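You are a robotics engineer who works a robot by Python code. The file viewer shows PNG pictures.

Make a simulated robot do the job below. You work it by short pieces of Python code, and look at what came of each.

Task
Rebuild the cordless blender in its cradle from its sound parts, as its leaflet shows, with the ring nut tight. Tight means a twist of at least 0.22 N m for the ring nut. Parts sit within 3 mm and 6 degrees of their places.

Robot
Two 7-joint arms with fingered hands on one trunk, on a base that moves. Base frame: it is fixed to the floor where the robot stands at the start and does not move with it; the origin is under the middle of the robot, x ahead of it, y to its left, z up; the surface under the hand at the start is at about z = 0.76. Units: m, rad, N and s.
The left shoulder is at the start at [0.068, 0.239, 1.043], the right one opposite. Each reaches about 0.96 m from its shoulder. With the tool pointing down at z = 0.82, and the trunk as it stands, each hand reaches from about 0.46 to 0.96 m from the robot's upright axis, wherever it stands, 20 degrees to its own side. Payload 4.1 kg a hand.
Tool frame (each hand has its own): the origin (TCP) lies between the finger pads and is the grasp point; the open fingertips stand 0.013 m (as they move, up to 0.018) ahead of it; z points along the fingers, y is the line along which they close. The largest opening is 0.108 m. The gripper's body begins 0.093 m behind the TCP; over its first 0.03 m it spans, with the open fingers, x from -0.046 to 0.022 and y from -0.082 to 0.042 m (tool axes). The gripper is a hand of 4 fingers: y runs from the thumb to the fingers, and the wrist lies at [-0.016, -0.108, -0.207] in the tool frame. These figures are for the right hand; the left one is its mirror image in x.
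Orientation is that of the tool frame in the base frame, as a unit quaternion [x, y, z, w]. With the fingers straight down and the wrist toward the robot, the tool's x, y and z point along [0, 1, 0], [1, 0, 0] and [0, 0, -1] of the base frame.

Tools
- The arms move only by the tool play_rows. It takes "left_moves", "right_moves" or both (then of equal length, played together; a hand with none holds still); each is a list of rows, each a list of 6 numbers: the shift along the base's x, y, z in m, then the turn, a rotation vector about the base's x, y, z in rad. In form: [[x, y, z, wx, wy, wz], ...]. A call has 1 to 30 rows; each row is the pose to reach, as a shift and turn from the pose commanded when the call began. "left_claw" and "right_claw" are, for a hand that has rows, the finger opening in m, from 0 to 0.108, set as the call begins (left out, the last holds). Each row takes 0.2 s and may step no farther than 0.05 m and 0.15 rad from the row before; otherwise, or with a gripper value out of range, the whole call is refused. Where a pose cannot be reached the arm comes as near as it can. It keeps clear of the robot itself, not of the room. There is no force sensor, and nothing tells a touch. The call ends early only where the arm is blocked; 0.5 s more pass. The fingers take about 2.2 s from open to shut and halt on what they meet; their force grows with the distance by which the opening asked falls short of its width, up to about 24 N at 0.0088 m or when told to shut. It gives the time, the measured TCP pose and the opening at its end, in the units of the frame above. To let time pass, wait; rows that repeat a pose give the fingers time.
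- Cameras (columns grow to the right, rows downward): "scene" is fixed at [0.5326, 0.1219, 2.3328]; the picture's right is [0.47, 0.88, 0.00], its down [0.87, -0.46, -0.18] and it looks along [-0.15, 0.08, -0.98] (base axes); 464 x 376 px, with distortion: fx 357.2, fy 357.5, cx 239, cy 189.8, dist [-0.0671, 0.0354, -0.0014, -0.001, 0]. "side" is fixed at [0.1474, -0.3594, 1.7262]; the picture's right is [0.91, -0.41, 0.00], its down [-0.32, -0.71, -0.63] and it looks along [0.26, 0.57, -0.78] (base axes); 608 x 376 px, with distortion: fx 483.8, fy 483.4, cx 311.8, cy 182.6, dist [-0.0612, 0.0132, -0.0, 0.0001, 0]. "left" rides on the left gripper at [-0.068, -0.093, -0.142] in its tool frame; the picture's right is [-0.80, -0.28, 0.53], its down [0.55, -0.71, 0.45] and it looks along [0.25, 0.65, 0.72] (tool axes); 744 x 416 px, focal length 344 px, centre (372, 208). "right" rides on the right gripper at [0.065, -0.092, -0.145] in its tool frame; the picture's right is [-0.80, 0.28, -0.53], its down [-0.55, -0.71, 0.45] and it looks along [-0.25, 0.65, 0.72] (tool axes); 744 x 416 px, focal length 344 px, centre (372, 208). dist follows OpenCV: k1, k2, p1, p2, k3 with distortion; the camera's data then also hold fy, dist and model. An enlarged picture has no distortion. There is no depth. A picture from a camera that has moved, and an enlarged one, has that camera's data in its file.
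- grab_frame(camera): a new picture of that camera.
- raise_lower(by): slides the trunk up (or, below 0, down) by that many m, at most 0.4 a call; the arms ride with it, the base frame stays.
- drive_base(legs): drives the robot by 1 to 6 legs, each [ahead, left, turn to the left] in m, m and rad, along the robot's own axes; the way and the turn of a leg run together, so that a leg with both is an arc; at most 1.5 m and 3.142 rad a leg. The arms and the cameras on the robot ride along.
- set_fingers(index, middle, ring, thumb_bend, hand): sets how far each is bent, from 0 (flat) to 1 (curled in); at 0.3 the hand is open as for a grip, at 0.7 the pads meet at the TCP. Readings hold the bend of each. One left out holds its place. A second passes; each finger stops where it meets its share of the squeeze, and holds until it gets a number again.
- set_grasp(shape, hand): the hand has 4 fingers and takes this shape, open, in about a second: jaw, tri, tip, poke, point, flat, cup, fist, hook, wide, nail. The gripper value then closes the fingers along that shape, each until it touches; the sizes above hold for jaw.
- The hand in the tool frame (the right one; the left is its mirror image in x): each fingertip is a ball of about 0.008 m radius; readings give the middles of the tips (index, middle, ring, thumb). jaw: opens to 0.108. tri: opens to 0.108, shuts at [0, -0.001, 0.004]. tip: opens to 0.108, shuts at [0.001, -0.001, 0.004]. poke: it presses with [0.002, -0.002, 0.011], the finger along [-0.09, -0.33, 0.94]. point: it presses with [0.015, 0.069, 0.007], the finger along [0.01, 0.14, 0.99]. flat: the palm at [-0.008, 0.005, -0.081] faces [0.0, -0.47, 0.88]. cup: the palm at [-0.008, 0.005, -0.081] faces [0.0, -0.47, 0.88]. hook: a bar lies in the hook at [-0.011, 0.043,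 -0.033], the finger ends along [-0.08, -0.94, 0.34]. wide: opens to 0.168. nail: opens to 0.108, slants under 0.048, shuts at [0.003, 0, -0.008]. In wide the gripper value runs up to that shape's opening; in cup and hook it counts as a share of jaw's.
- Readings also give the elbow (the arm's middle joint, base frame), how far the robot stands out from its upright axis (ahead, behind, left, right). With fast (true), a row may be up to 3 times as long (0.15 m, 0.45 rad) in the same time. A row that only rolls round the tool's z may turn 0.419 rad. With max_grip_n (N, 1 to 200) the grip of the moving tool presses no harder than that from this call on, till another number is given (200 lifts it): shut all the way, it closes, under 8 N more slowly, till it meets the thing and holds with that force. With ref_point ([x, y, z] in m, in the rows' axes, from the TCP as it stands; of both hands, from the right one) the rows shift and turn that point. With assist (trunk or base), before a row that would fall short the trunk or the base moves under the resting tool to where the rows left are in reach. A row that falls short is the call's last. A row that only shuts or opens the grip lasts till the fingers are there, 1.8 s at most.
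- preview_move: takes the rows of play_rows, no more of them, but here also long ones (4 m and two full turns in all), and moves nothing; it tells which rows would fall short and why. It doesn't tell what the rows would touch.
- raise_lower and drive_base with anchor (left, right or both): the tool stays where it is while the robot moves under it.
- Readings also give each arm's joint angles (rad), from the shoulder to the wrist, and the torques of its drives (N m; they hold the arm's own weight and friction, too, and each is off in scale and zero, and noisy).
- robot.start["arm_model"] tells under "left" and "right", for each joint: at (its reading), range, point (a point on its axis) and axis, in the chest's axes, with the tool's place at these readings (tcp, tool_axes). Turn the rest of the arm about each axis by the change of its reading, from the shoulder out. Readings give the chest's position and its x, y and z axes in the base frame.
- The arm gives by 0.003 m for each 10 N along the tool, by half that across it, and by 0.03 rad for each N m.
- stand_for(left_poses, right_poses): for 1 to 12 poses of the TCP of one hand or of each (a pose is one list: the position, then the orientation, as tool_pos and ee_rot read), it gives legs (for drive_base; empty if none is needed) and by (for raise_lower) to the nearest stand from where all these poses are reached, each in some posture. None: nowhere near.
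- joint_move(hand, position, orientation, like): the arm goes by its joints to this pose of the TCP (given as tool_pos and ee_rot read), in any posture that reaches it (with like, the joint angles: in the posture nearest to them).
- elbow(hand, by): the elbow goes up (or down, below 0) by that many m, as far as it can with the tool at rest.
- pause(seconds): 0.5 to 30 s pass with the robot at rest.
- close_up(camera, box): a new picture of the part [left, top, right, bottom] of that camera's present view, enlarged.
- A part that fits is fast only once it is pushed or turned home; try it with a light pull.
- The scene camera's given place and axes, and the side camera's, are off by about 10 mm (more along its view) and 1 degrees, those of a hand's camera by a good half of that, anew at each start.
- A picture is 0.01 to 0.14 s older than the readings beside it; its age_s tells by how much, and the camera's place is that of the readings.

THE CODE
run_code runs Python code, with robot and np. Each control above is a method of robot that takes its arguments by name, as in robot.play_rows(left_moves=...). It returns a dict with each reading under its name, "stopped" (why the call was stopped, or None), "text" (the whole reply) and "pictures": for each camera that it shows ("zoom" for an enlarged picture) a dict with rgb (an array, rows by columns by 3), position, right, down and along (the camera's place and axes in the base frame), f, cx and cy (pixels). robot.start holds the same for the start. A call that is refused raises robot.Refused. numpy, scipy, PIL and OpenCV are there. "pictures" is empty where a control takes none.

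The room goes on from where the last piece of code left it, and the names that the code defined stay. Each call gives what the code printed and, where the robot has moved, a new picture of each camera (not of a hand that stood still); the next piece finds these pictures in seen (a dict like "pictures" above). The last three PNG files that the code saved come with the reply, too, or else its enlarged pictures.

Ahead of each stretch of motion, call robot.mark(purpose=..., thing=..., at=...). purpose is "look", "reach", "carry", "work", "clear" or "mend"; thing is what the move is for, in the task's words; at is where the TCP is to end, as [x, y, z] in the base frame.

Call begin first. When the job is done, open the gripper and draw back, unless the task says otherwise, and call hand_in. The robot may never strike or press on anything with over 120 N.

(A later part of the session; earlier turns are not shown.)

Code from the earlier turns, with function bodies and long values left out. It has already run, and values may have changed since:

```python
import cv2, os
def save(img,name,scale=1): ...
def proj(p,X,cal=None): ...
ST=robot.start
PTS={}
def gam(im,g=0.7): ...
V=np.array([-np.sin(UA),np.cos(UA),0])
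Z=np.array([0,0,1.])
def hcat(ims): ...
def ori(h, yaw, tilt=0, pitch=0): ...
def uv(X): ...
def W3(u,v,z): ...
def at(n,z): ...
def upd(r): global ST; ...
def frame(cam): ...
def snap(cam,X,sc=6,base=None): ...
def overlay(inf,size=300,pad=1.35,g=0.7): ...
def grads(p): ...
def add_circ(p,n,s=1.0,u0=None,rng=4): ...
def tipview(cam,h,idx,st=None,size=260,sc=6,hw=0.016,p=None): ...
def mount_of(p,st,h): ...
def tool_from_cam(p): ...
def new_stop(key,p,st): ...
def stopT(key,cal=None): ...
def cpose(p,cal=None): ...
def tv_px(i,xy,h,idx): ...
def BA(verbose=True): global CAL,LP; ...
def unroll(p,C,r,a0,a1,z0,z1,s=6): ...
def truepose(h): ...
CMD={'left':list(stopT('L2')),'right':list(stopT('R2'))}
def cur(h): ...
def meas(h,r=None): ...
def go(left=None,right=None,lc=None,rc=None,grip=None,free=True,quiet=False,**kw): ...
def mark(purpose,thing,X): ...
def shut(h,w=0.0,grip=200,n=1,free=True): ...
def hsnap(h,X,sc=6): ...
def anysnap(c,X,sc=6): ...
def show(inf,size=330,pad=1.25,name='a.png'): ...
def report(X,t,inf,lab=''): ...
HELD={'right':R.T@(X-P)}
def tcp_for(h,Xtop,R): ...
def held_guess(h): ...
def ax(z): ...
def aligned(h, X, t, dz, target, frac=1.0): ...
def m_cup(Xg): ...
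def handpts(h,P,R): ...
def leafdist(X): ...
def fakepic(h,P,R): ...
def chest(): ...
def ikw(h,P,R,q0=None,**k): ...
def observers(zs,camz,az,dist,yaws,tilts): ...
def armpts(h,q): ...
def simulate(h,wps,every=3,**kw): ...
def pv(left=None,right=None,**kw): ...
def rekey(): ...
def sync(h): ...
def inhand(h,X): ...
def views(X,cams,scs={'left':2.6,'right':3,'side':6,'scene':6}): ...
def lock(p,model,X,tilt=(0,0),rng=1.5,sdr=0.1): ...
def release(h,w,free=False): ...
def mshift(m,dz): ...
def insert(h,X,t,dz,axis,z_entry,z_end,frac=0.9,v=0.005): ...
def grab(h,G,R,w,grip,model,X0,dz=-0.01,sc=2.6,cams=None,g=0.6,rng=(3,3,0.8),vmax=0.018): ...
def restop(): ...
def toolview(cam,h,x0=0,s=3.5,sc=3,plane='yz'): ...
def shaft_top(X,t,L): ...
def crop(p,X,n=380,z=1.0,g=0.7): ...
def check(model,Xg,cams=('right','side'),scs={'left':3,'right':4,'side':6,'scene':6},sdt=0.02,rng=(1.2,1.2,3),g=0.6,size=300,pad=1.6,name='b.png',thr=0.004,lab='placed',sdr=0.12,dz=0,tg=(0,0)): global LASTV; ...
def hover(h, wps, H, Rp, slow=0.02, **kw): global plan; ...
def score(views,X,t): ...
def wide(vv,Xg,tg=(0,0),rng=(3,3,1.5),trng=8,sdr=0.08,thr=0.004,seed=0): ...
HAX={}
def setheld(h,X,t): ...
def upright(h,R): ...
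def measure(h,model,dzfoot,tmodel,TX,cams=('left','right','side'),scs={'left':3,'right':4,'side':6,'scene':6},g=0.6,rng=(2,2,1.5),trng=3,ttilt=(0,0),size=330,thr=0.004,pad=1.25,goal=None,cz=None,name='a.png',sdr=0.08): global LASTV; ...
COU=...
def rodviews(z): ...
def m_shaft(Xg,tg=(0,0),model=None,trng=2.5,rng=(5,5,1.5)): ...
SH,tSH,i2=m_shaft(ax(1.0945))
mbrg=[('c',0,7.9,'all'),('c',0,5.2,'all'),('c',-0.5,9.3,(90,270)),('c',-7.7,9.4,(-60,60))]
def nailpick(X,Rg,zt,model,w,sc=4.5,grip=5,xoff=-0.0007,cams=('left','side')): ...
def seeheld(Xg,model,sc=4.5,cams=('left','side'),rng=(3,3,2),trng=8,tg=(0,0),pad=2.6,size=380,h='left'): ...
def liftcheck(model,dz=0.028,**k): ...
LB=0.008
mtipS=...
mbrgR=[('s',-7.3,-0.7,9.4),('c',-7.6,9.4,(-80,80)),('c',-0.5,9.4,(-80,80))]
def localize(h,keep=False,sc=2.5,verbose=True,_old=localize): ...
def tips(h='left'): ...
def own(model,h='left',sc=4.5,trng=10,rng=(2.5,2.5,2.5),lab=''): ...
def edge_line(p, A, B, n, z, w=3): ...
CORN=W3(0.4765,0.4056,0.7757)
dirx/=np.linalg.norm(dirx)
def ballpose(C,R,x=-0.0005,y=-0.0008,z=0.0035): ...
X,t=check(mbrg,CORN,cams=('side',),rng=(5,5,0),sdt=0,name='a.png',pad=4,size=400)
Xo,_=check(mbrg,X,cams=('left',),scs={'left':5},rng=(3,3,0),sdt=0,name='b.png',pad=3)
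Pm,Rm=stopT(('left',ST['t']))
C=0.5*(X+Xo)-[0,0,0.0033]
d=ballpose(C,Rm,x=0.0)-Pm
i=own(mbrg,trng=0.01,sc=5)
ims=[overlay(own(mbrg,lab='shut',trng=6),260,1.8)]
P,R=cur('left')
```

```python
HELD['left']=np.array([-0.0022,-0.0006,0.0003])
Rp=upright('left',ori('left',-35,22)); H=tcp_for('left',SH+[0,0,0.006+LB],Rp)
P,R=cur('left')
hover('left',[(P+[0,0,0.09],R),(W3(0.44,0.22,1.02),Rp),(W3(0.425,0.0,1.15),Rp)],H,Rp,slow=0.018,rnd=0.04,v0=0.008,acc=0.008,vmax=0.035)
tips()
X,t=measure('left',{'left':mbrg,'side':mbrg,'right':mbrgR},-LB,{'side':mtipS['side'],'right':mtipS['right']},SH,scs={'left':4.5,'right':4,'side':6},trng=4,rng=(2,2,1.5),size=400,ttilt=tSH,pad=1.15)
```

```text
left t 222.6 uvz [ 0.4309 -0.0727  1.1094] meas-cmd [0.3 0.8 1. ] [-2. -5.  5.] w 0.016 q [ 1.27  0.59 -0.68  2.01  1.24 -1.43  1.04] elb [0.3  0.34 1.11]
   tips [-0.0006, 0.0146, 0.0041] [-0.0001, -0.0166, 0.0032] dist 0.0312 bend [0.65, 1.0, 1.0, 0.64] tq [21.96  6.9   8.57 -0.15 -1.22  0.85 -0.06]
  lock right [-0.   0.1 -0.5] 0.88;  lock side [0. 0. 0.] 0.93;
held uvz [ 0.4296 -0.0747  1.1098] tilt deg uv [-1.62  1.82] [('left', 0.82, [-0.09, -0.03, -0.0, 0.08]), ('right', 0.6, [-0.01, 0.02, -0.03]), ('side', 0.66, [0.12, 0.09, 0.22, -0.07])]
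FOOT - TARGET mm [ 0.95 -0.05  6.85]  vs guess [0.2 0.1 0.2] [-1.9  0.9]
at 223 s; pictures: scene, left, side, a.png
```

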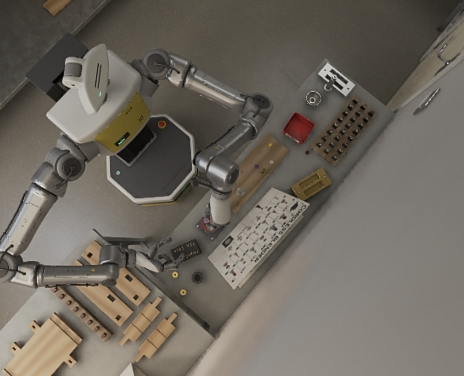

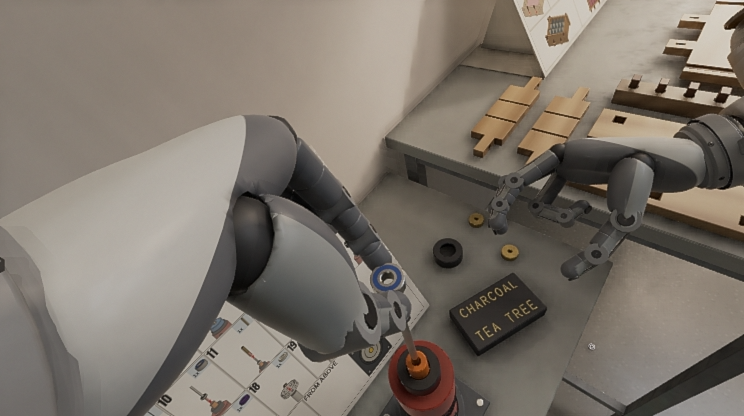

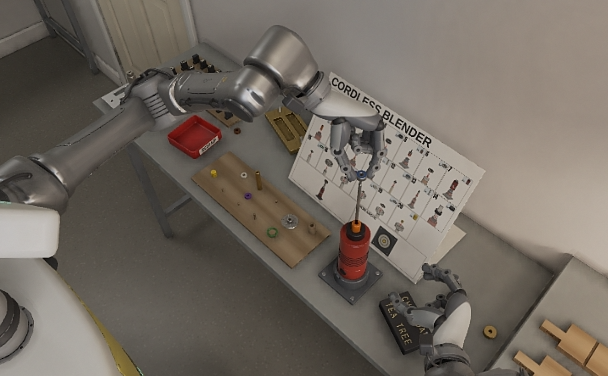

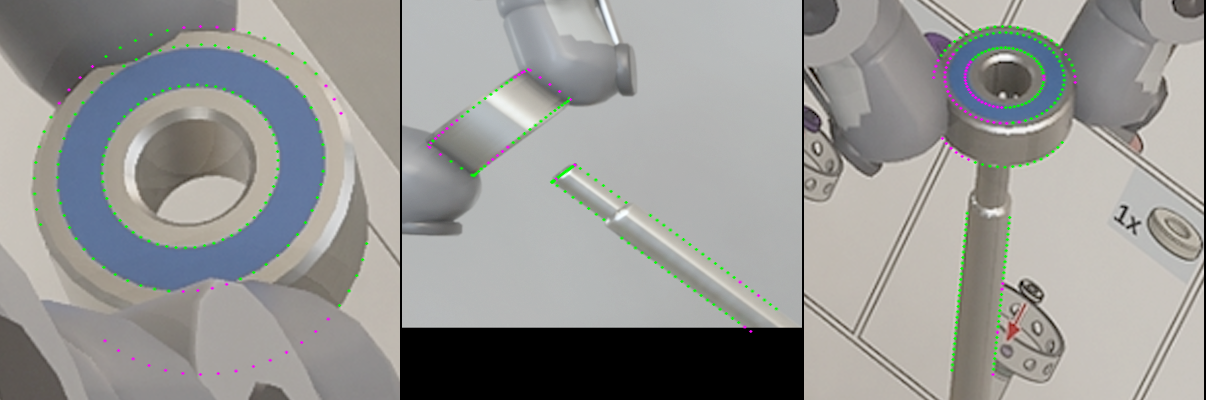

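```python
insert('left',X,t,-LB,SH,SH[2]+0.003,SH[2]-0.022,frac=0.6,v=0.004); tips()
X,t=measure('left',{'left':mbrg,'side':mbrg,'right':mbrgR},-LB,None,SH,scs={'left':4.5,'right':4,'side':6},trng=4,rng=(2,2,1.5),size=300,pad=2.5,cz=1.075)
```

```text
left t 224.7 uvz [ 0.4301 -0.0728  1.0806] meas-cmd [ 0.  -1.3 -1.5] [-1.  0. -1.] w 0.0151 q [ 1.23  0.58 -0.72  2.02  1.21 -1.42  1.04] elb [0.3  0.34 1.09]
   tips [-0.0006, 0.0146, 0.0041] [-0.0001, -0.0166, 0.0032] dist 0.0312 bend [0.65, 1.0, 1.0, 0.65] tq [21.6   8.04  9.02  0.84 -1.18  0.9   0.  ]

held uvz [ 0.4284 -0.0755  1.0796] tilt deg uv [-1.56 -1.23] [('left', 0.79, [-0.06, 0.0, 0.06, 0.12]), ('right', 0.65, [-0.07, 0.08, -0.03]), ('side', 0.68, [-0.04, -0.09, 0.08, -0.2])]
FOOT - TARGET mm [ -0.2   -0.4  -23.37]  vs guess [ 0.1 -0.1 -0.4] [-0.1 -2.1]
at 225 s; pictures: scene, left, side, a.png
```

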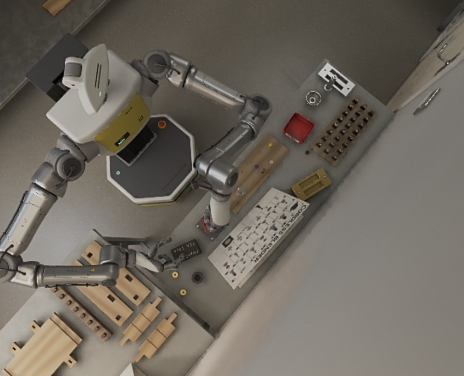

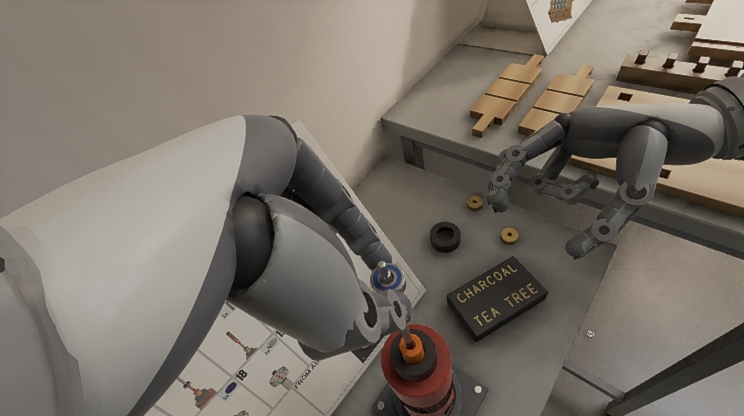

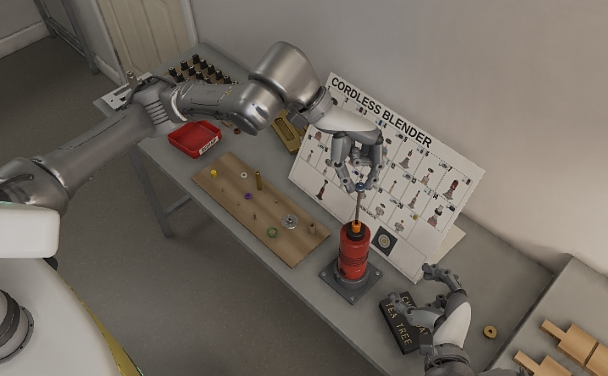

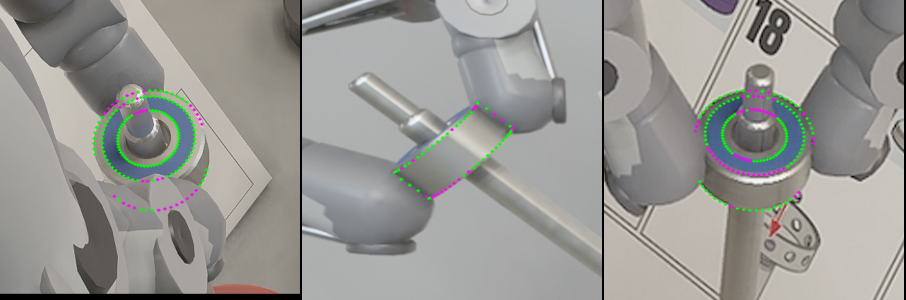

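```python
P,R=cur('left'); dz=(COU[2]+0.0007+LB-0.0008)-X[2]
go(left=[(P+W3(0.0003,0.0003,dz),R)],vmax=0.016,v0=0.004,v1=0.002,acc=0.004,free=False); tips()
X,t=measure('left',{'left':mbrg,'side':mbrg,'right':mbrgR},-LB,None,COU,scs={'left':4.5,'right':4,'side':6},trng=4,rng=(2,2,2),size=300,pad=2.5,cz=0.975)
SH2,tSH2,i2=m_shaft(SH,model=[('s',-90,-15,2.95),('s',-10,-1.5,2.3),('c',-0.6,2.3,(90,270))])
```

```text
left t 227.4 uvz [ 0.4304 -0.0725  0.9753] meas-cmd [-0.5 -1.1 -1.1] [-2.  1. -2.] w 0.0151 q [ 1.05  0.56 -0.83  2.04  1.03 -1.31  0.99] elb [0.27 0.36 1.02]
   tips [-0.0006, 0.0146, 0.0041] [-0.0001, -0.0166, 0.0032] dist 0.0312 bend [0.65, 1.0, 1.0, 0.65] tq [20.14  7.41  8.69  2.14 -1.13  0.66  0.01]

held uvz [ 0.4291 -0.0751  0.9749] tilt deg uv [-0.52 -0.26] [('left', 0.79, [-0.03, 0.03, 0.15, 0.1]), ('right', 0.82, [-0.02, 0.04, 0.1]), ('side', 0.8, [-0.05, -0.08, 0.11, -0.16])]
FOOT - TARGET mm [0.04 0.02 0.42]  vs guess [ 0.2 -0.1 -0.2] [0.6 1.2]
shaft top uvz [ 0.429  -0.0752  1.0948] tilt deg uv [-0.01 -0.1 ] [('side', 0.91, [0.05, 0.02, -0.02]), ('right', 0.86, [0.07, -0.03, -0.03])]
at 227 s; pictures: scene, left, side, a.png
```

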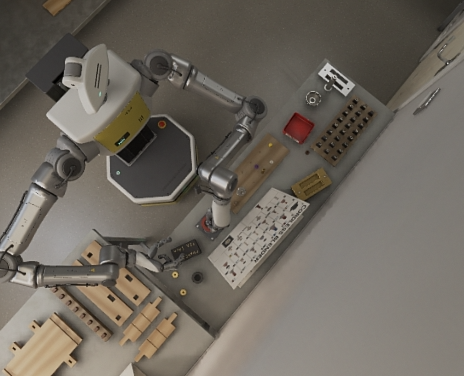

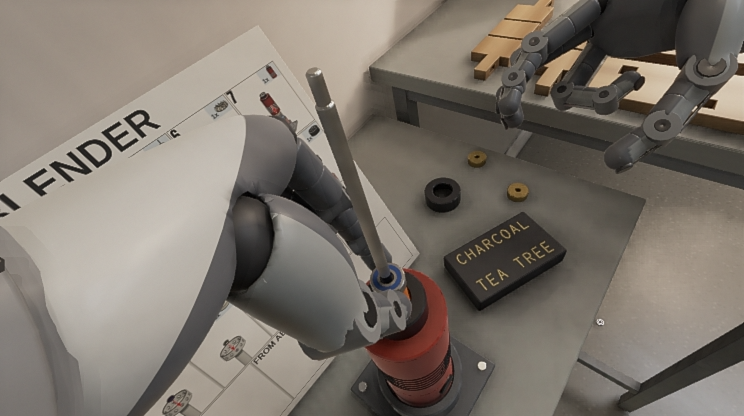

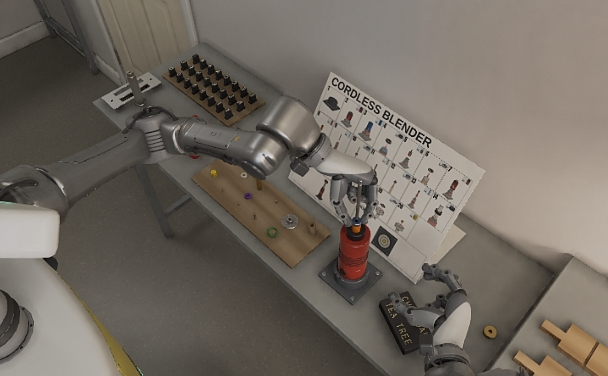

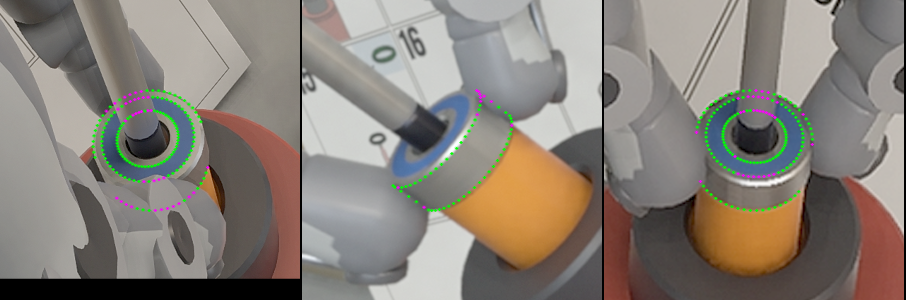

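```python
BRG1=X.copy()
P,R=cur('left'); mark('work','first bearing (push home)',P-[0,0,0.0015])
go(left=[(P-[0,0,0.0018],R)],nmin=2,free=False,quiet=True)
mark('clear','first bearing',P+0.04*V)
release('left',0.036)
ring=R[:,0].copy(); ring[2]=0; ring/=np.linalg.norm(ring)
Rg=ori('left',-30,15); mark('reach','spacer',at('spacer',0.825))
hover('left',[(P+0.035*ring+[0,0,0.02],R),(W3(0.45,0.10,0.99),Rg),(W3(0.45,0.24,0.93),Rg)],ballpose(at('spacer',0.852),Rg),Rg,slow=0.012,lc=0.03,rnd=0.025)
localize('left'); tips()
mspc=[('c',0,3.35,'all'),('c',-0.3,6.0,(90,270)),('s',-64,-2,6.0),('c',-65.8,5.9,(-60,60))]
X,t=check(mspc,PTS['spacer'],cams=('left','side','scene'),scs={'left':3,'side':6,'scene':6},dz=-0.03,rng=(2,2,1.5),sdt=0,name='a.png',sdr=0.25,pad=1.2,size=330); PTS['spcT']=X
```

```text
left t 229.9 uvz [ 0.4304 -0.0725  0.9735] meas-cmd [-1.4 -1.  -1.7] [-1.  0.  1.] w 0.0376 q [ 1.05  0.56 -0.83  2.04  1.02 -1.3   1.  ] elb [0.27 0.35 1.02]
left t 234.0 uvz [0.4501 0.2499 0.8559] meas-cmd [-1.4 -2.7  0.7] [ 1.  4. -4.] w 0.0272 q [ 0.56  1.09 -0.58  2.04  1.24 -1.04  0.42] elb [0.1  0.55 1.01]
localize left 68 d uvz mm [ 0.6  1.1 -1.3] [-0.5  0.9  0.5] rms 0.17
   tips [0.0, 0.023, 0.0049] [0.0016, -0.023, 0.003] dist 0.0460 bend [0.57, 0.93, 0.95, 0.59] tq [16.31 14.7   9.05  2.1  -0.95  0.72  0.  ]
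placed uvz [0.4502 0.252  0.8333] tilt deg uv [-0. -0.] [('left', 0.78, [0.11, 0.25, -0.06, -0.06]), ('side', 0.92, [-0.03, 0.23, -0.07, -0.26]), ('scene', 0.79, [0.24, 0.2, 0.04, 0.24])]
at 234 s; pictures: scene, left, side, a.png
```

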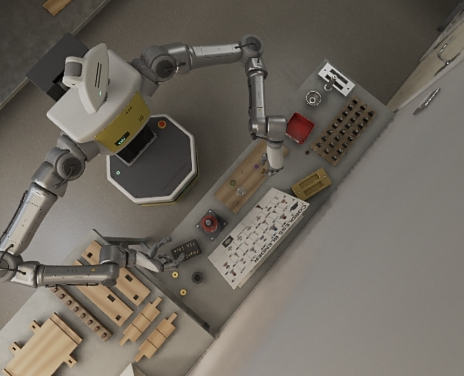

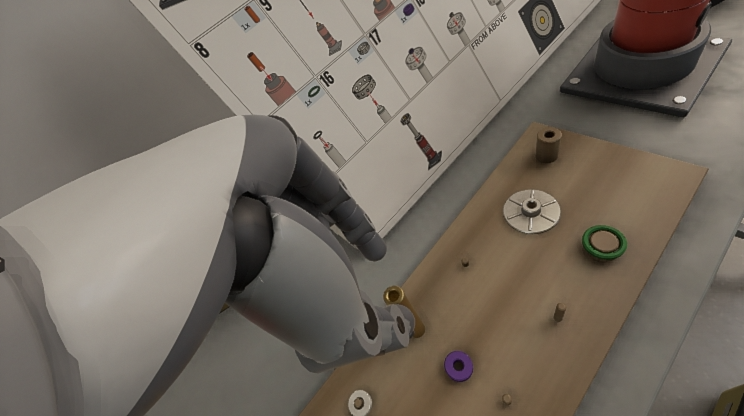

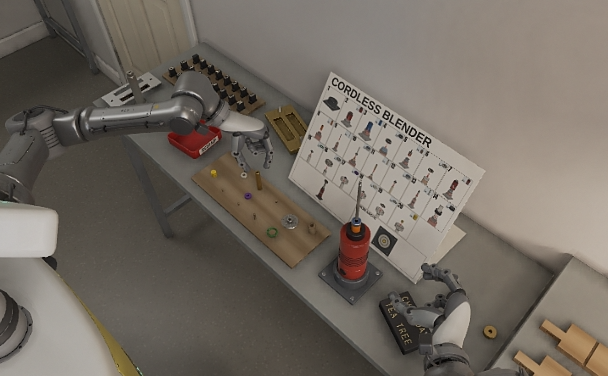

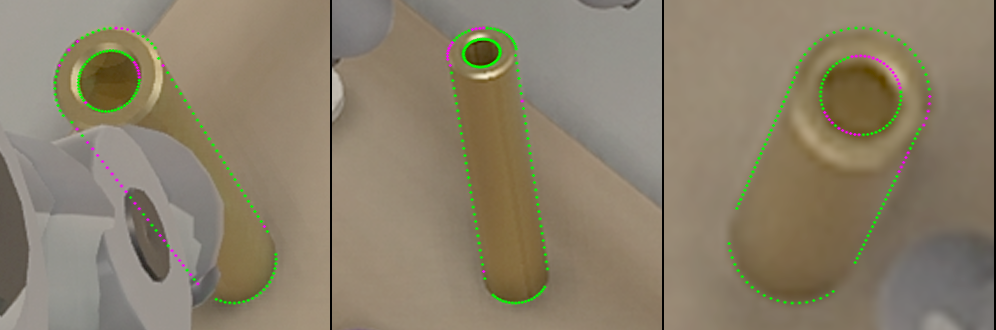

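```python
import inspect,time
print(mspc, mbrg, mtipS)
print(ST.keys())
print(CMD['left'][0], meas('left')[0])
save(gam(frame('left')['rgb']) if False else np.zeros((8,8,3),np.uint8),'x.png') if False else None
```

```text
[('c', 0, 3.35, 'all'), ('c', -0.3, 6.0, (90, 270)), ('s', -64, -2, 6.0), ('c', -65.8, 5.9, (-60, 60))] [('c', 0, 7.9, 'all'), ('c', 0, 5.2, 'all'), ('c', -0.5, 9.3, (90, 270)), ('c', -7.7, 9.4, (-60, 60))] {'left': [('s', -70, -35, 2.95)], 'side': [('s', -50, -14, 2.95)], 'right': [('s', -40, -14, 2.95), ('s', -10, -1.5, 2.3), ('c', -0.6, 2.3, (90, 270))]}
dict_keys(['stopped', 'text', 't', 'left_tool_pos', 'left_ee_rot', 'left_width', 'left_shape', 'left_bend', 'left_fingertips', 'left_joint angles', 'left_joint torques', 'left_elbow', 'right_tool_pos', 'right_ee_rot', 'right_width', 'right_shape', 'right_bend', 'right_fingertips', 'right_joint angles', 'right_joint torques', 'right_elbow', "left joints allow a turn about the tool's z of", 'trunk travel left (down, up)', 'robot x, y, heading', 'stands out', 'chest position', 'chest axes', 'pictures'])
[0.3279 0.3969 0.8559] [0.3279 0.3967 0.856 ]
at 234 s; pictures: none, as the robot has not moved
```

```python
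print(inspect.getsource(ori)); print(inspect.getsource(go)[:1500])
print(PTS['spcT'],uv(PTS['spcT']))
X,t=check(mspc,PTS['spcT'],cams=('left','side'),scs={'left':2.2,'side':6},rng=(2,2,1.5),name='b.png',lab='spacer',dz=-0.03,size=420,pad=1.5)
save(gam(frame('left')['rgb']),'a.png')
```

```text
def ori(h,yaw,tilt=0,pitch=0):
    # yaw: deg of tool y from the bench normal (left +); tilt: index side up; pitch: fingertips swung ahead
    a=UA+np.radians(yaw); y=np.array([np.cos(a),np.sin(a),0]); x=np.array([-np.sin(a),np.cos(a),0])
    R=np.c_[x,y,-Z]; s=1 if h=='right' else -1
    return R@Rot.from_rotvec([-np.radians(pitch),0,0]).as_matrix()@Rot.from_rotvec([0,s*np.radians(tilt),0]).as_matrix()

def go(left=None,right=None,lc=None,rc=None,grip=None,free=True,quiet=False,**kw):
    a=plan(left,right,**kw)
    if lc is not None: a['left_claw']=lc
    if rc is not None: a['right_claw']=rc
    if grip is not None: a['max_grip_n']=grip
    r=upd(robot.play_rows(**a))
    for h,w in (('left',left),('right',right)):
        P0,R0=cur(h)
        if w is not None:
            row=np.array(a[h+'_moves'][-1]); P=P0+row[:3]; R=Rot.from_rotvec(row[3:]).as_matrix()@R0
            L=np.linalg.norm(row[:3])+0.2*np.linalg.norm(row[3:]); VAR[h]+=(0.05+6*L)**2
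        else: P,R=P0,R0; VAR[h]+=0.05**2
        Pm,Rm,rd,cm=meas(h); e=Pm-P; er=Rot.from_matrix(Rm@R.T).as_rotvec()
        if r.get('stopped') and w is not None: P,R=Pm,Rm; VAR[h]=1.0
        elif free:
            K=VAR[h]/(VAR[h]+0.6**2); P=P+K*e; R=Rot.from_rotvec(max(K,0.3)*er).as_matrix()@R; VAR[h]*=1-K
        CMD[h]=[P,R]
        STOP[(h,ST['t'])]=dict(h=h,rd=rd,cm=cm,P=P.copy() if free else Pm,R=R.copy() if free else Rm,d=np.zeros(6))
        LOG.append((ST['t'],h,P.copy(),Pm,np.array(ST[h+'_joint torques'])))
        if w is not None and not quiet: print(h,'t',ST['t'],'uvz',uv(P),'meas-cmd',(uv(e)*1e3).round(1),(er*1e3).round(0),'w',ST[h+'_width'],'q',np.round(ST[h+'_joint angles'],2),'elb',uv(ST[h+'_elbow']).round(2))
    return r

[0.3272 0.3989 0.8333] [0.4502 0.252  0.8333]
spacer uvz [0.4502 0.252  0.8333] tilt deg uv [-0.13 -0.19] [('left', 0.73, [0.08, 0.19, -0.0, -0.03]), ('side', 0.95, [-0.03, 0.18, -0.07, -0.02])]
at 234 s; pictures: b.png, a.png
```

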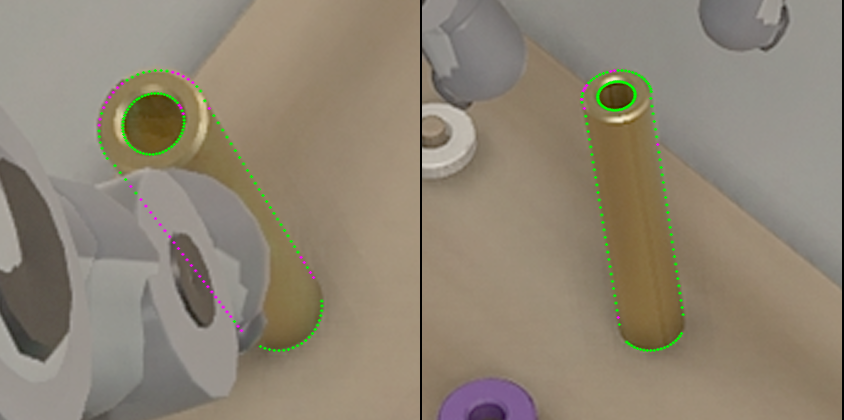

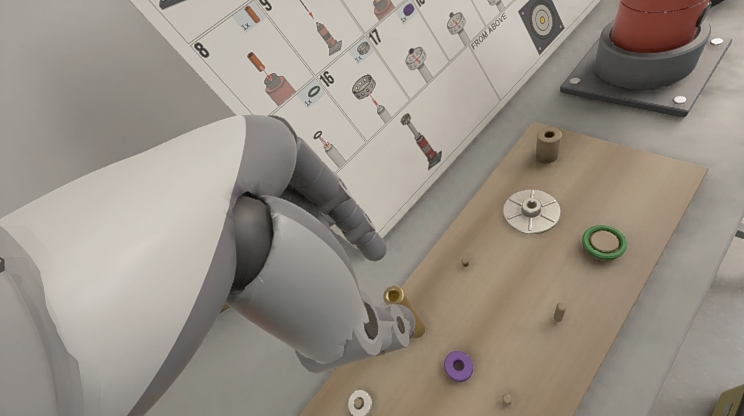

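```python
sync('left'); SP=X.copy()
Rg=ori('left',-30,18); G=ballpose(SP+[0,0,-0.010],Rg)
mark('reach','brass spacer',G)
go(left=[(G+[0,0,0.015],Rg),(G,Rg)],vmax=0.012,v0=0.006,v1=0.003,rnd=0.006,acc=0.005)
shut('left',0.0,grip=10,n=2,free=False); tips()
X,t=seeheld(SP,mspc,sc=2.2,rng=(2,2,1),trng=4,pad=1.5,size=420)
```

```text
left t 235.2 uvz [0.4518 0.2531 0.8265] meas-cmd [ 0.5  0.5 -0.1] [-2.  1. -4.] w 0.0272 q [ 0.53  1.06 -0.58  1.98  1.28 -1.    0.35] elb [0.1  0.54 1.  ]
left t 237.1 uvz [0.4518 0.2531 0.8265] meas-cmd [0.3 0.4 0.8] [-1.  0. -2.] w 0.0107 q [ 0.53  1.06 -0.58  1.98  1.28 -1.    0.35] elb [0.1  0.54 1.  ]
   tips [-0.0013, 0.0106, 0.0037] [-0.0014, -0.0107, 0.0026] dist 0.0213 bend [0.67, 0.97, 0.99, 0.67] tq [16.03 15.66  9.34  2.75 -0.81  0.75  0.01]
held uvz [0.4492 0.249  0.8335] tilt deg uv [-0.73 -3.47] [('left', 0.52, [-0.02, -0.02, 0.0, -0.11]), ('side', 0.93, [-0.05, 0.16, -0.05, 0.05])]
in hand [-0.0077  0.0003 -0.0047] [-0.3663  0.019  -0.9303]
at 237 s; pictures: scene, left, side, a.png
```

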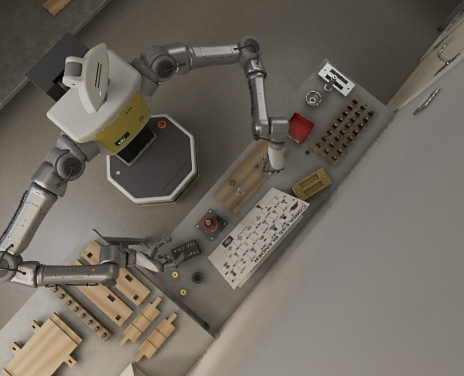

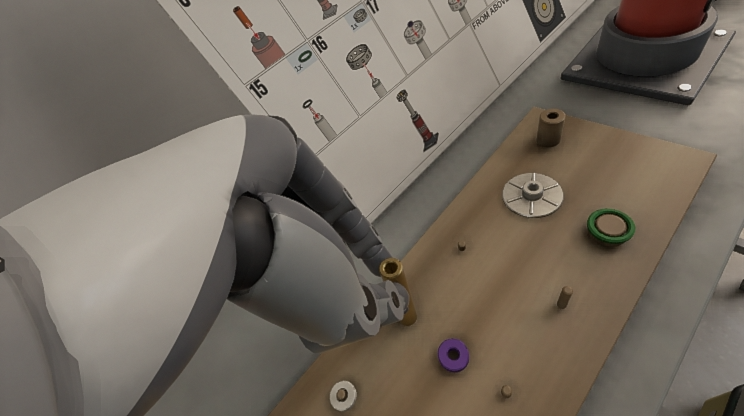

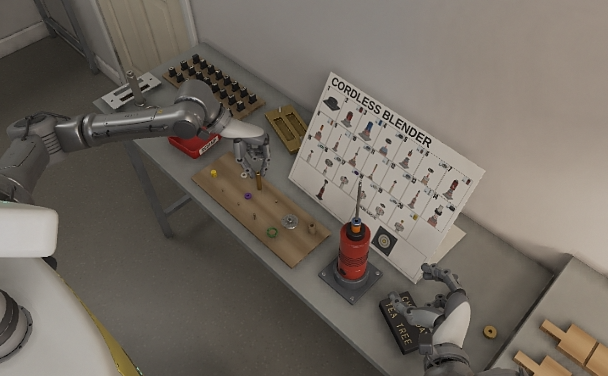

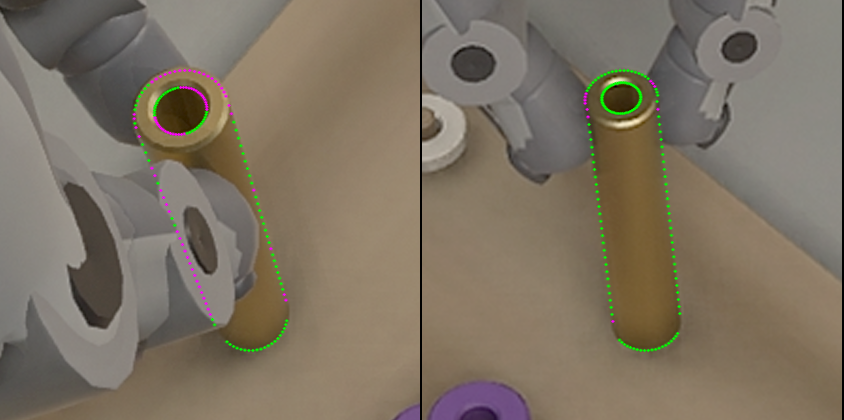

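```python
s0=LASTV['left']['st']; print(s0['left_width'],s0['left_fingertips'],s0['left_bend'])
print(ST['left_width'],ST['left_fingertips'],ST['left_bend'])
P,R=stopT(('left',ST['t'])); print('true TCP',uv(P),'cmd',uv(cur('left')[0]))
print('orig spacer top in hand',inhand('left',SP)*1e3, 'at 10 below',inhand('left',SP-[0,0,0.01])*1e3)
ims=[]
for p in (hsnap('left',P,2.2),snap('side',P,6),snap('scene',P,6)):
    im=p['rgb'].copy()
    for i in (0,3):
        c=P+R@np.array(ST['left_fingertips'][i]); u=proj(p,c)[0]; o,_=cpose(p); r=p['f']*0.008/np.linalg.norm(c-o)
        cv2.circle(im,(int(u[0]),int(u[1])),int(r),(0,255,0),1,cv2.LINE_AA); cv2.circle(im,(int(u[0]),int(u[1])),1,(0,255,0),-1)
    q=dict(p); q['rgb']=im; ims.append(crop(q,P,420,{'left':1.5,'side':2.2,'scene':4}[p['cam']]))
save(hcat(ims),'a.png')
```

```text
0.0272 [[0.0, 0.023, 0.0049], [0.0101, -0.0056, -0.0513], [0.027, -0.008, -0.0584], [0.0016, -0.023, 0.003]] [0.57, 0.93, 0.95, 0.59]
0.0107 [[-0.0013, 0.0106, 0.0037], [0.0101, -0.0047, -0.0572], [0.0266, -0.0082, -0.0659], [-0.0014, -0.0107, 0.0026]] [0.67, 0.97, 0.99, 0.67]
true TCP [0.4518 0.2542 0.8267] cmd [0.4518 0.2531 0.8265]
orig spacer top in hand [-4.6747 -0.3648 -5.5021] at 10 below [-1.5627 -0.3607  4.0013]
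at 237 s; pictures: a.png
```

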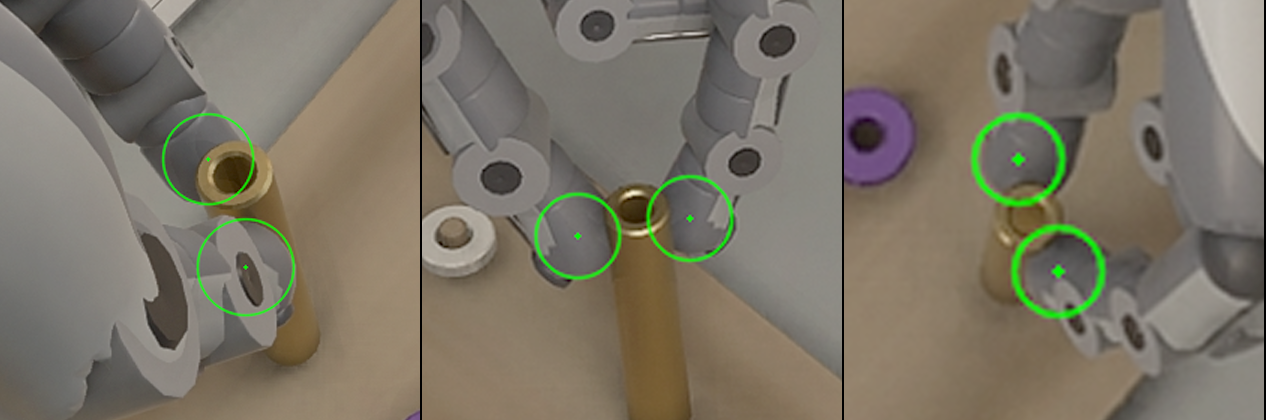

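```python
sts={}
def walk(o,d=0,seen=set()):
    if id(o) in seen or d>4: return
    seen.add(id(o))
    if isinstance(o,dict):
        if 'left_fingertips' in o and 't' in o: sts[o['t']]=o
        for v in list(o.values()):
            if isinstance(v,(dict,list,tuple)): walk(v,d+1,seen)
    elif isinstance(o,(list,tuple)) and len(o)<200:
        for v in o:
            if isinstance(v,(dict,list,tuple)): walk(v,d+1,seen)
sn=set()
for k,v in list(globals().items()):
    if k not in('sts','sn') and isinstance(v,(dict,list,tuple)): walk(v,0,sn)
for t_ in sorted(sts):
    s=sts[t_]; f=np.array(s['left_fingertips']); print(t_,s['left_shape'],s['left_width'],'idx',f[0],'mid',f[1],'th',f[3],'dist %.1f'%(1e3*(f[0,1]-f[3,1])),s['left_bend'])
print(ST['text'][:1500])
```

```text
0.0 jaw 0.1075 idx [-0.0095  0.0608  0.0043] mid [0.0094 0.0624 0.0037] th [ 0.0072 -0.0616  0.0019] dist 122.4 [0.3, 0.3, 0.3, 0.3]
3.4 jaw 0.1077 idx [-0.0095  0.0608  0.0043] mid [0.0094 0.0624 0.0037] th [ 0.0072 -0.0616  0.0019] dist 122.4 [0.3, 0.3, 0.3, 0.3]
9.7 tri 0.0708 idx [-0.0094  0.042   0.004 ] mid [0.0098 0.0431 0.0036] th [ 0.0059 -0.0431  0.0035] dist 85.1 [0.44, 0.44, 0.95, 0.44]
17.3 tri 0.0708 idx [-0.0094  0.042   0.004 ] mid [0.0098 0.0431 0.0036] th [ 0.0059 -0.0431  0.0035] dist 85.1 [0.44, 0.44, 0.95, 0.44]
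25.3 tri 0.0708 idx [-0.0094  0.042   0.004 ] mid [0.0098 0.0431 0.0036] th [ 0.0059 -0.0431  0.0035] dist 85.1 [0.44, 0.44, 0.95, 0.44]
33.5 tri 0.0383 idx [-0.0102  0.0241  0.0046] mid [0.0091 0.0244 0.0039] th [ 0.002  -0.0299  0.0033] dist 54.0 [0.58, 0.58, 1.0, 0.55]
42.2 tri 0.0612 idx [-0.0102  0.0378  0.0036] mid [0.0092 0.0393 0.0048] th [ 0.0045 -0.0385  0.0022] dist 76.3 [0.47, 0.47, 0.95, 0.48]
92.6 nail 0.0498 idx [ 0.0001  0.0319 -0.0083] mid [ 0.0091 -0.0035 -0.0507] th [ 0.0021 -0.0342 -0.0073] dist 66.1 [0.58, 0.93, 0.95, 0.31]
124.0 nail 0.0488 idx [ 0.      0.0324 -0.0075] mid [ 0.0088 -0.004  -0.0512] th [ 0.0015 -0.0329 -0.0092] dist 65.3 [0.58, 0.93, 0.95, 0.31]
160.3 tip 0.0025 idx [-0.0017  0.0069  0.0039] mid [ 0.0094 -0.0031 -0.0637] th [-0.0013 -0.0093  0.0029] dist 16.2 [0.7, 1.0, 1.0, 0.69]
163.4 tip 0.0025 idx [-0.0017  0.0069  0.0039] mid [ 0.0094 -0.0031 -0.0637] th [-0.0013 -0.0093  0.0029] dist 16.2 [0.69, 1.0, 1.0, 0.69]
172.3 nail 0.0288 idx [-0.0012  0.0219 -0.0075] mid [ 0.0104 -0.0042 -0.0513] th [ 0.0003 -0.0234 -0.0088] dist 45.3 [0.68, 0.93, 0.95, 0.3]
181.2 nail 0.0 idx [-0.003   0.0078 -0.0079] mid [ 0.009  -0.0033 -0.0505] th [-0.0012 -0.0069 -0.0098] dist 14.7 [0.73, 0.93, 0.95, 0.29]
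189.3 nail 0.0295 idx [-0.0021  0.0222 -0.008 ] mid [ 0.009  -0.0033 -0.0505] th [ 0.0008 -0.0242 -0.0094] dist 46.4 [0.68, 0.93, 0.95, 0.28]
190.6 nail 0.0171 idx [-0.0026  0.0155 -0.0078] mid [ 0.0085 -0.004  -0.0558] th [-0.0018 -0.0136 -0.0087] dist 29.1 [0.71, 0.95, 0.97, 0.3]
227.4 tip 0.0151 idx [-0.0006  0.0146  0.0041] mid [ 0.0092 -0.0026 -0.061 ] th [-0.0001 -0.0166  0.0032] dist 31.2 [0.65, 1.0, 1.0, 0.65]
234.0 tip 0.0272 idx [0.     0.023  0.0049] mid [ 0.0101 -0.0056 -0.0513] th [ 0.0016 -0.023   0.003 ] dist 46.0 [0.57, 0.93, 0.95, 0.59]
237.1 tip 0.0107 idx [-0.0013  0.0106  0.0037] mid [ 0.0101 -0.0047 -0.0572] th [-0.0014 -0.0107  0.0026] dist 21.3 [0.67, 0.97, 0.99, 0.67]
t: 237.1
left_tool_pos: [0.3278, 0.4003, 0.8278]
left_ee_rot: [0.75, 0.643, -0.119, 0.102]
left_width: 0.0107
left_shape: tip
left_bend: [0.67, 0.97, 0.99, 0.67]
left_fingertips: [[-0.0013, 0.0106, 0.0037], [0.0101, -0.0047, -0.0572], [0.0266, -0.0082, -0.0659], [-0.0014, -0.0107, 0.0026]]
left_joint angles: [0.527, 1.063, -0.581, 1.979, 1.281, -0.995, 0.349]
left_joint torques: [16.03, 15.66, 9.34, 2.75, -0.81, 0.75, 0.01]
left_elbow: [-0.1078, 0.5422, 0.9957]
right_tool_pos: [0.4525, -0.0702, 0.9722]
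right_ee_rot: [0.547, 0.643, 0.347, -0.409]
right_width: 0.0603
right_shape: tri
right_bend: [0.47, 0.48, 0.95, 0.48]
right_fingertips: [[0.0091, 0.038, 0.0044], [-0.0092, 0.0377, 0.0046], [-0.0265, -0.0081, -0.0592], [-0.0038, -0.0382, 0.0024]]
right_joint angles: [0.677, 1.611, -0.92, 2.115, -2.229, 0.073, -1.237]
right_joint torques: [11.06, 11.79, 8.86, -0.96, 0.57, -1.19, -0.27]
right_elbow: [0.2491, -0.5604, 1.1761]
left joints allow a turn about the tool's z of: [3.142, -2.618]
trunk travel left (down, up): [-0.65, 0.29]
robot x, y, heading: [-0.1389, -0.0589, 0.38]
stands out: [0.673, 0.289, 0.632, 0.687]
chest position: [-0.134, -0.0576, 1.1442]
chest axes: [[0.9295, 0.3687, -0.0032], [-0.3687, 0.9296, 0.0002], [0.0031, 0.001, 1.0]]
at 237 s; pictures: none, as the robot has not moved
```

```python
for yaw in(-25,-35,-50):
  for tl in (0,6,12):
    out=[]
    for z in (1.16,1.09,1.03):
        R=ori('left',yaw,tl); q,e,m,_=ikw('left',ax(z),R,w0=1.0); a=armpts('left',q)
        out.append('e%.3f m%.2f q%s'%(e,m,q.round(1)))
    print(yaw,tl,out, 'leaf',leafdist(handpts('left',ax(1.03),R)).min().round(3))
print([ (j['range']) for j in robot.start['arm_model']['left']['joints']] if 'joints' in robot.start['arm_model']['left'] else robot.start['arm_model']['left'])
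```

```text
Traceback (most recent call last):
  File "code114", line 6, in <module>
    out.append('e%.3f m%.2f q%s'%(e,m,q.round(1)))
               ~~~~~~~~~~~~~~~~~^~~~~~~~~~~~~~~~~
TypeError: only length-1 arrays can be converted to Python scalars
at 237 s; pictures: none, as the robot has not moved
```

```python
for yaw in(-25,-35,-50):
  for tl in (0,6,12):
    out=[]
    for z in (1.16,1.03):
        R=ori('left',yaw,tl); q,e,m,_=ikw('left',ax(z),R,w0=1.0); a=armpts('left',q)
        out.append('e%.3f m%.2f q%s'%(e,np.min(m),q.round(1)))
    print(yaw,tl,out, 'leaf',leafdist(handpts('left',ax(1.03),R)).min().round(3))
am=robot.start['arm_model']['left']; print([j['range'] for j in am['joints']] if isinstance(am,dict) and 'joints' in am else am)
```

```text
-25 0 ['e0.001 m0.27 q[ 1.6  0.5 -0.8  2.   1.2 -1.7  1.2]', 'e0.001 m0.28 q[ 1.3  0.5 -0.9  2.1  0.9 -1.7  1.2]'] leaf 0.142
-25 6 ['e0.001 m0.33 q[ 1.5  0.6 -0.8  2.   1.2 -1.7  1.2]', 'e0.001 m0.35 q[ 1.2  0.5 -0.9  2.1  0.9 -1.7  1.2]'] leaf 0.142
-25 12 ['e0.001 m0.39 q[ 1.5  0.6 -0.8  2.   1.2 -1.6  1.2]', 'e0.001 m0.42 q[ 1.2  0.5 -0.8  2.1  0.9 -1.6  1.2]'] leaf 0.142
-35 0 ['e0.001 m0.36 q[ 1.5  0.6 -0.8  2.   1.2 -1.6  1. ]', 'e0.001 m0.39 q[ 1.3  0.5 -0.9  2.1  0.9 -1.6  1. ]'] leaf 0.146
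-35 6 ['e0.001 m0.42 q[ 1.5  0.6 -0.8  2.   1.3 -1.6  1. ]', 'e0.001 m0.46 q[ 1.2  0.5 -0.9  2.1  1.  -1.5  1. ]'] leaf 0.145
-35 12 ['e0.001 m0.48 q[ 1.5  0.6 -0.7  1.9  1.3 -1.5  1. ]', 'e0.001 m0.47 q[ 1.2  0.5 -0.8  2.   1.  -1.5  1. ]'] leaf 0.145
-50 0 ['e0.001 m0.47 q[ 1.5  0.6 -0.8  1.9  1.3 -1.5  0.7]', 'e0.001 m0.49 q[ 1.3  0.5 -0.9  2.   1.1 -1.5  0.7]'] leaf 0.154
-50 6 ['e0.001 m0.51 q[ 1.5  0.6 -0.7  1.9  1.4 -1.5  0.7]', 'e0.000 m0.51 q[ 1.2  0.6 -0.8  2.   1.2 -1.4  0.7]'] leaf 0.154
-50 12 ['e0.001 m0.55 q[ 1.5  0.6 -0.7  1.9  1.5 -1.5  0.7]', 'e0.000 m0.54 q[ 1.2  0.6 -0.8  2.   1.2 -1.4  0.7]'] leaf 0.153
{'at': [-0.10647, 1.4762, 0.79168, 2.2314, 1.55666, -1.63398, 0.56985], 'range': [[-1.15192, 2.96706], [-0.40143, 2.56563], [-2.56563, 2.56563], [0.03491, 2.51327], [-2.86234, 2.86234], [-2.00713, 2.00713], [-3.00197, 3.00197]], 'point': [[0.0666, 0.1635, 0.0009], [0.0643, 0.237, 0.0011], [0.0597, 0.3513, -0.0093], [0.073, 0.6208, -0.0134], [0.1533, 0.5903, 0.0556], [0.3228, 0.5238, 0.2023], [0.3561, 0.5239, 0.1585]], 'axis': [[0.001, -0.9547, -0.2975], [0.9947, 0.0316, -0.0983], [0.0406, -0.9951, 0.0904], [0.641, -0.0435, -0.7663], [-0.6301, 0.5402, -0.5578], [-0.4291, -0.8409, -0.3297], [-0.606, -0.0026, 0.7954]], 'slides': [False, False, False, False, False, False, False], 'tcp': [0.4321, 0.5083, -0.0042], 'tool_axes': [[-0.0001, 1.0, 0.0032], [1.0, 0.0, 0.0053], [0.0053, 0.0032, -1.0]]}
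at 237 s; pictures: none, as the robot has not moved
```

```python
R3=ori('left',-35,0)
H=ballpose(SP+[0,0,0.024],R3,x=-0.0004,y=0.0011,z=0.0038)
mark('mend','brass spacer',ballpose(SP+[0,0,-0.011],R3,x=-0.0004,y=0.0011,z=0.0038))
release('left',0.03); sync('left'); P,R=cur('left')
go(left=[(P+[0,0,0.016],R),(H,R3)],vmax=0.02,rnd=0.008)
upd(robot.set_grasp(shape='tri',hand='left')); restop()
localize('left',verbose=False)
X,t=check(mspc,SP,cams=('left','side'),scs={'left':2.2,'side':6},rng=(3,3,1),name='b.png',lab='spacer',dz=-0.03,size=360,pad=1.5)
print(uv(stopT(('left',ST['t']))[0]))
```

```text
left t 238.8 uvz [0.4518 0.2531 0.8265] meas-cmd [0.3 0.4 0.9] [-1.  0. -2.] w 0.0321 q [ 0.53  1.06 -0.58  1.98  1.28 -1.    0.35] elb [0.1  0.54 1.  ]
left t 240.3 uvz [0.4496 0.2524 0.8604] meas-cmd [ 0.1 -0.9 -1.3] [-5. -5.  6.] w 0.032 q [ 0.59  1.09 -0.65  2.14  0.99 -1.11  0.42] elb [0.11 0.55 1.01]
spacer uvz [0.45   0.2526 0.8335] tilt deg uv [-0.09 -0.24] [('left', 0.92, [-0.01, 0.24, 0.04, 0.01]), ('side', 0.98, [-0.03, 0.16, -0.06, 0.03])]
[0.4501 0.2526 0.86  ]
at 241 s; pictures: scene, left, side, b.png
```

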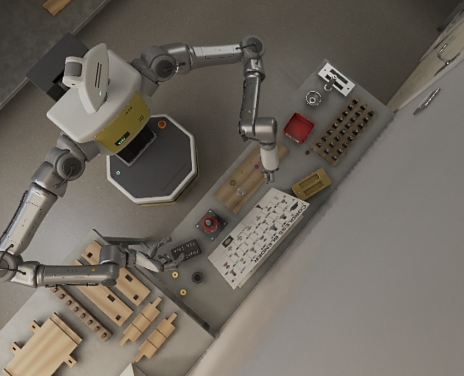

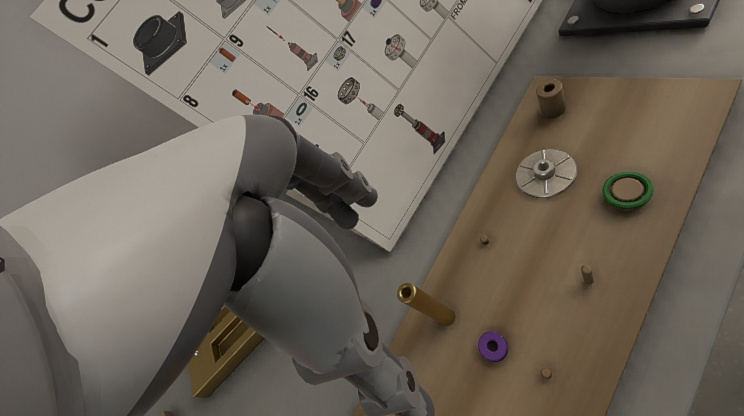

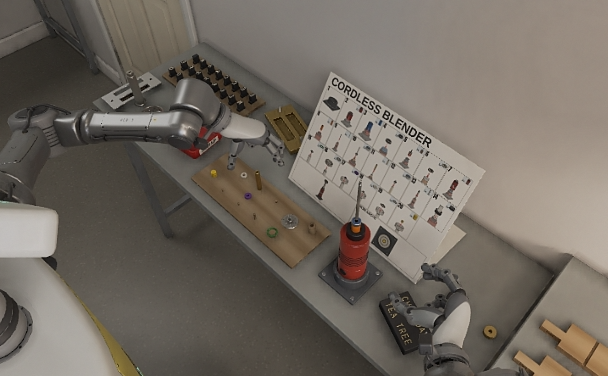

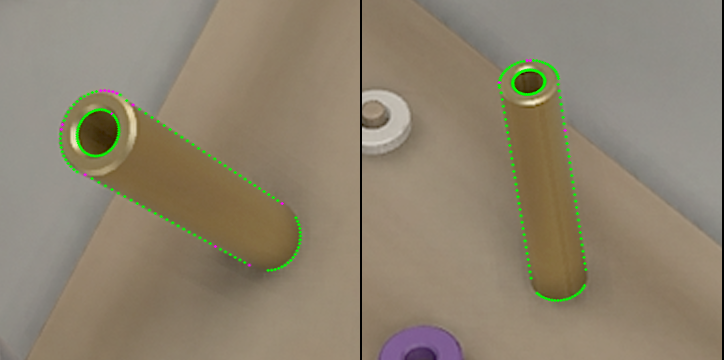

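```python
sync('left'); SP=X.copy()
G=ballpose(SP+[0,0,-0.011],R3,x=-0.0004,y=0.0011,z=0.0038)
mark('reach','brass spacer',G)
go(left=[(G+[0,0,0.015],R3),(G,R3)],lc=0.03,vmax=0.008,v0=0.006,v1=0.003,rnd=0.006,acc=0.005)
shut('left',0.0,grip=12,n=2,free=False); print(ST['left_fingertips'],ST['left_bend'])
X,t=seeheld(SP,mspc,sc=2.2,rng=(3,3,1),trng=4,pad=1.5,size=400)
```

```text
left t 242.7 uvz [0.4487 0.2537 0.8266] meas-cmd [-2.   0.3  1.1] [ 4.  0. -3.] w 0.0352 q [ 0.55  1.06 -0.68  2.11  0.94 -1.08  0.39] elb [0.1  0.54 1.  ]
left t 245.0 uvz [0.4487 0.2537 0.8266] meas-cmd [-1.2 -0.1  1. ] [ 4. -1. -2.] w 0.0001 q [ 0.55  1.06 -0.68  2.11  0.93 -1.08  0.39] elb [0.1  0.54 1.  ]
[[-0.0084, -0.0015, 0.0025], [0.0099, 0.0082, 0.0049], [0.0272, -0.0077, -0.0671], [-0.0013, -0.0103, 0.0026]] [0.71, 0.69, 0.99, 0.68]
held uvz [0.4502 0.2555 0.8342] tilt deg uv [0.35 3.62] [('left', 0.54, [0.05, 0.03, 0.01, -0.04]), ('side', 0.63, [0.01, 0.06, -0.06, 0.14])]
in hand [ 0.0026  0.0003 -0.0067] [ 0.0604 -0.0324 -0.9976]
at 245 s; pictures: scene, left, side, a.png
```

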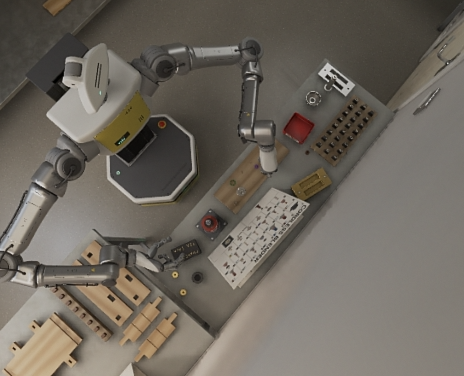

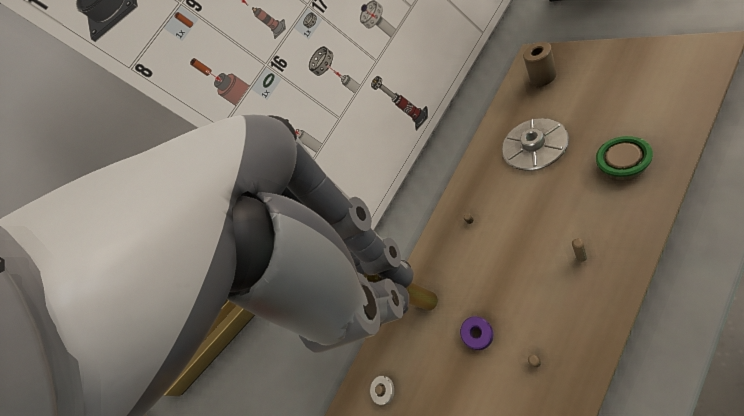

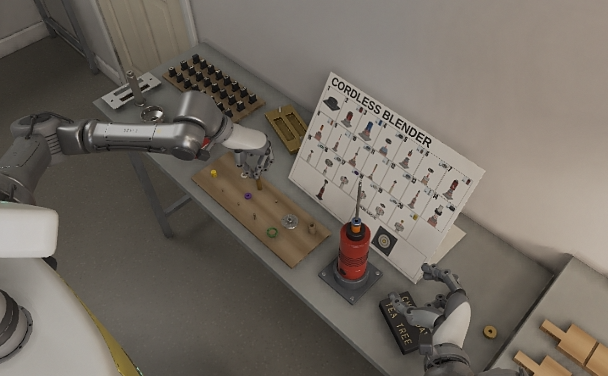

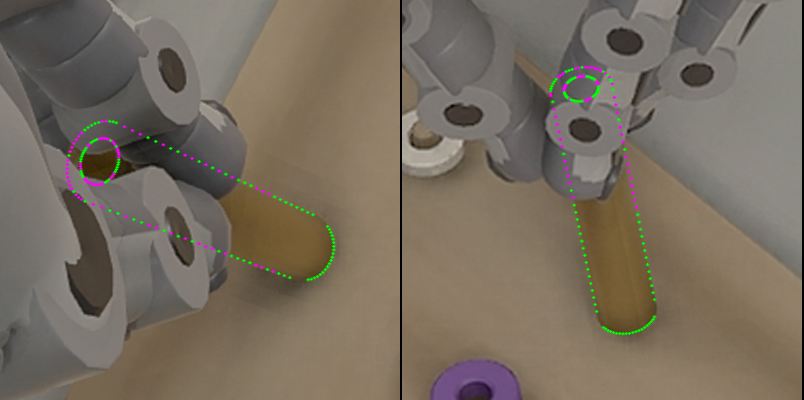

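```python
mspcL=[('s',-64,-25,6.05),('c',-65.8,5.95,(-70,70))]
sync('left'); P,R=cur('left')
mark('carry','brass spacer',ax(1.032))
go(left=[(P+[0,-0.001,0.03],R)],vmax=0.005,v0=0.002,v1=0.005); print(ST['left_fingertips'],ST['left_bend'])
localize('left',verbose=False); P,R=stopT(('left',ST['t'])); a=R@HAX['left']
X,t=seeheld(P+R@HELD['left'],mspcL,tg=a[:2]/a[2],sc=2.2,rng=(3,3,2),trng=10,pad=2.4,size=400,cams=('left','side','scene'))
```

```text
left t 246.9 uvz [0.4481 0.2525 0.8572] meas-cmd [-0.1 -0.4 -0.7] [-1. -0.  1.] w 0.0001 q [ 0.59  1.09 -0.66  2.14  0.99 -1.12  0.41] elb [0.11 0.55 1.01]
[[-0.01, 0.0024, 0.0041], [0.01, -0.0021, 0.0005], [0.0274, -0.004, -0.0709], [-0.0021, -0.0034, -0.0003]] [0.7, 0.73, 1.0, 0.73]
held uvz [0.4524 0.2515 0.8631] tilt deg uv [-8.6   2.08] [('left', 0.29, [-0.12, 0.02]), ('side', 0.17, [-0.08, -0.06]), ('scene', 0.29, [0.06, 0.04])]
in hand [ 0.0011  0.0039 -0.0066] [-0.0519 -0.1443 -0.9882]
at 247 s; pictures: scene, left, side, a.png
```

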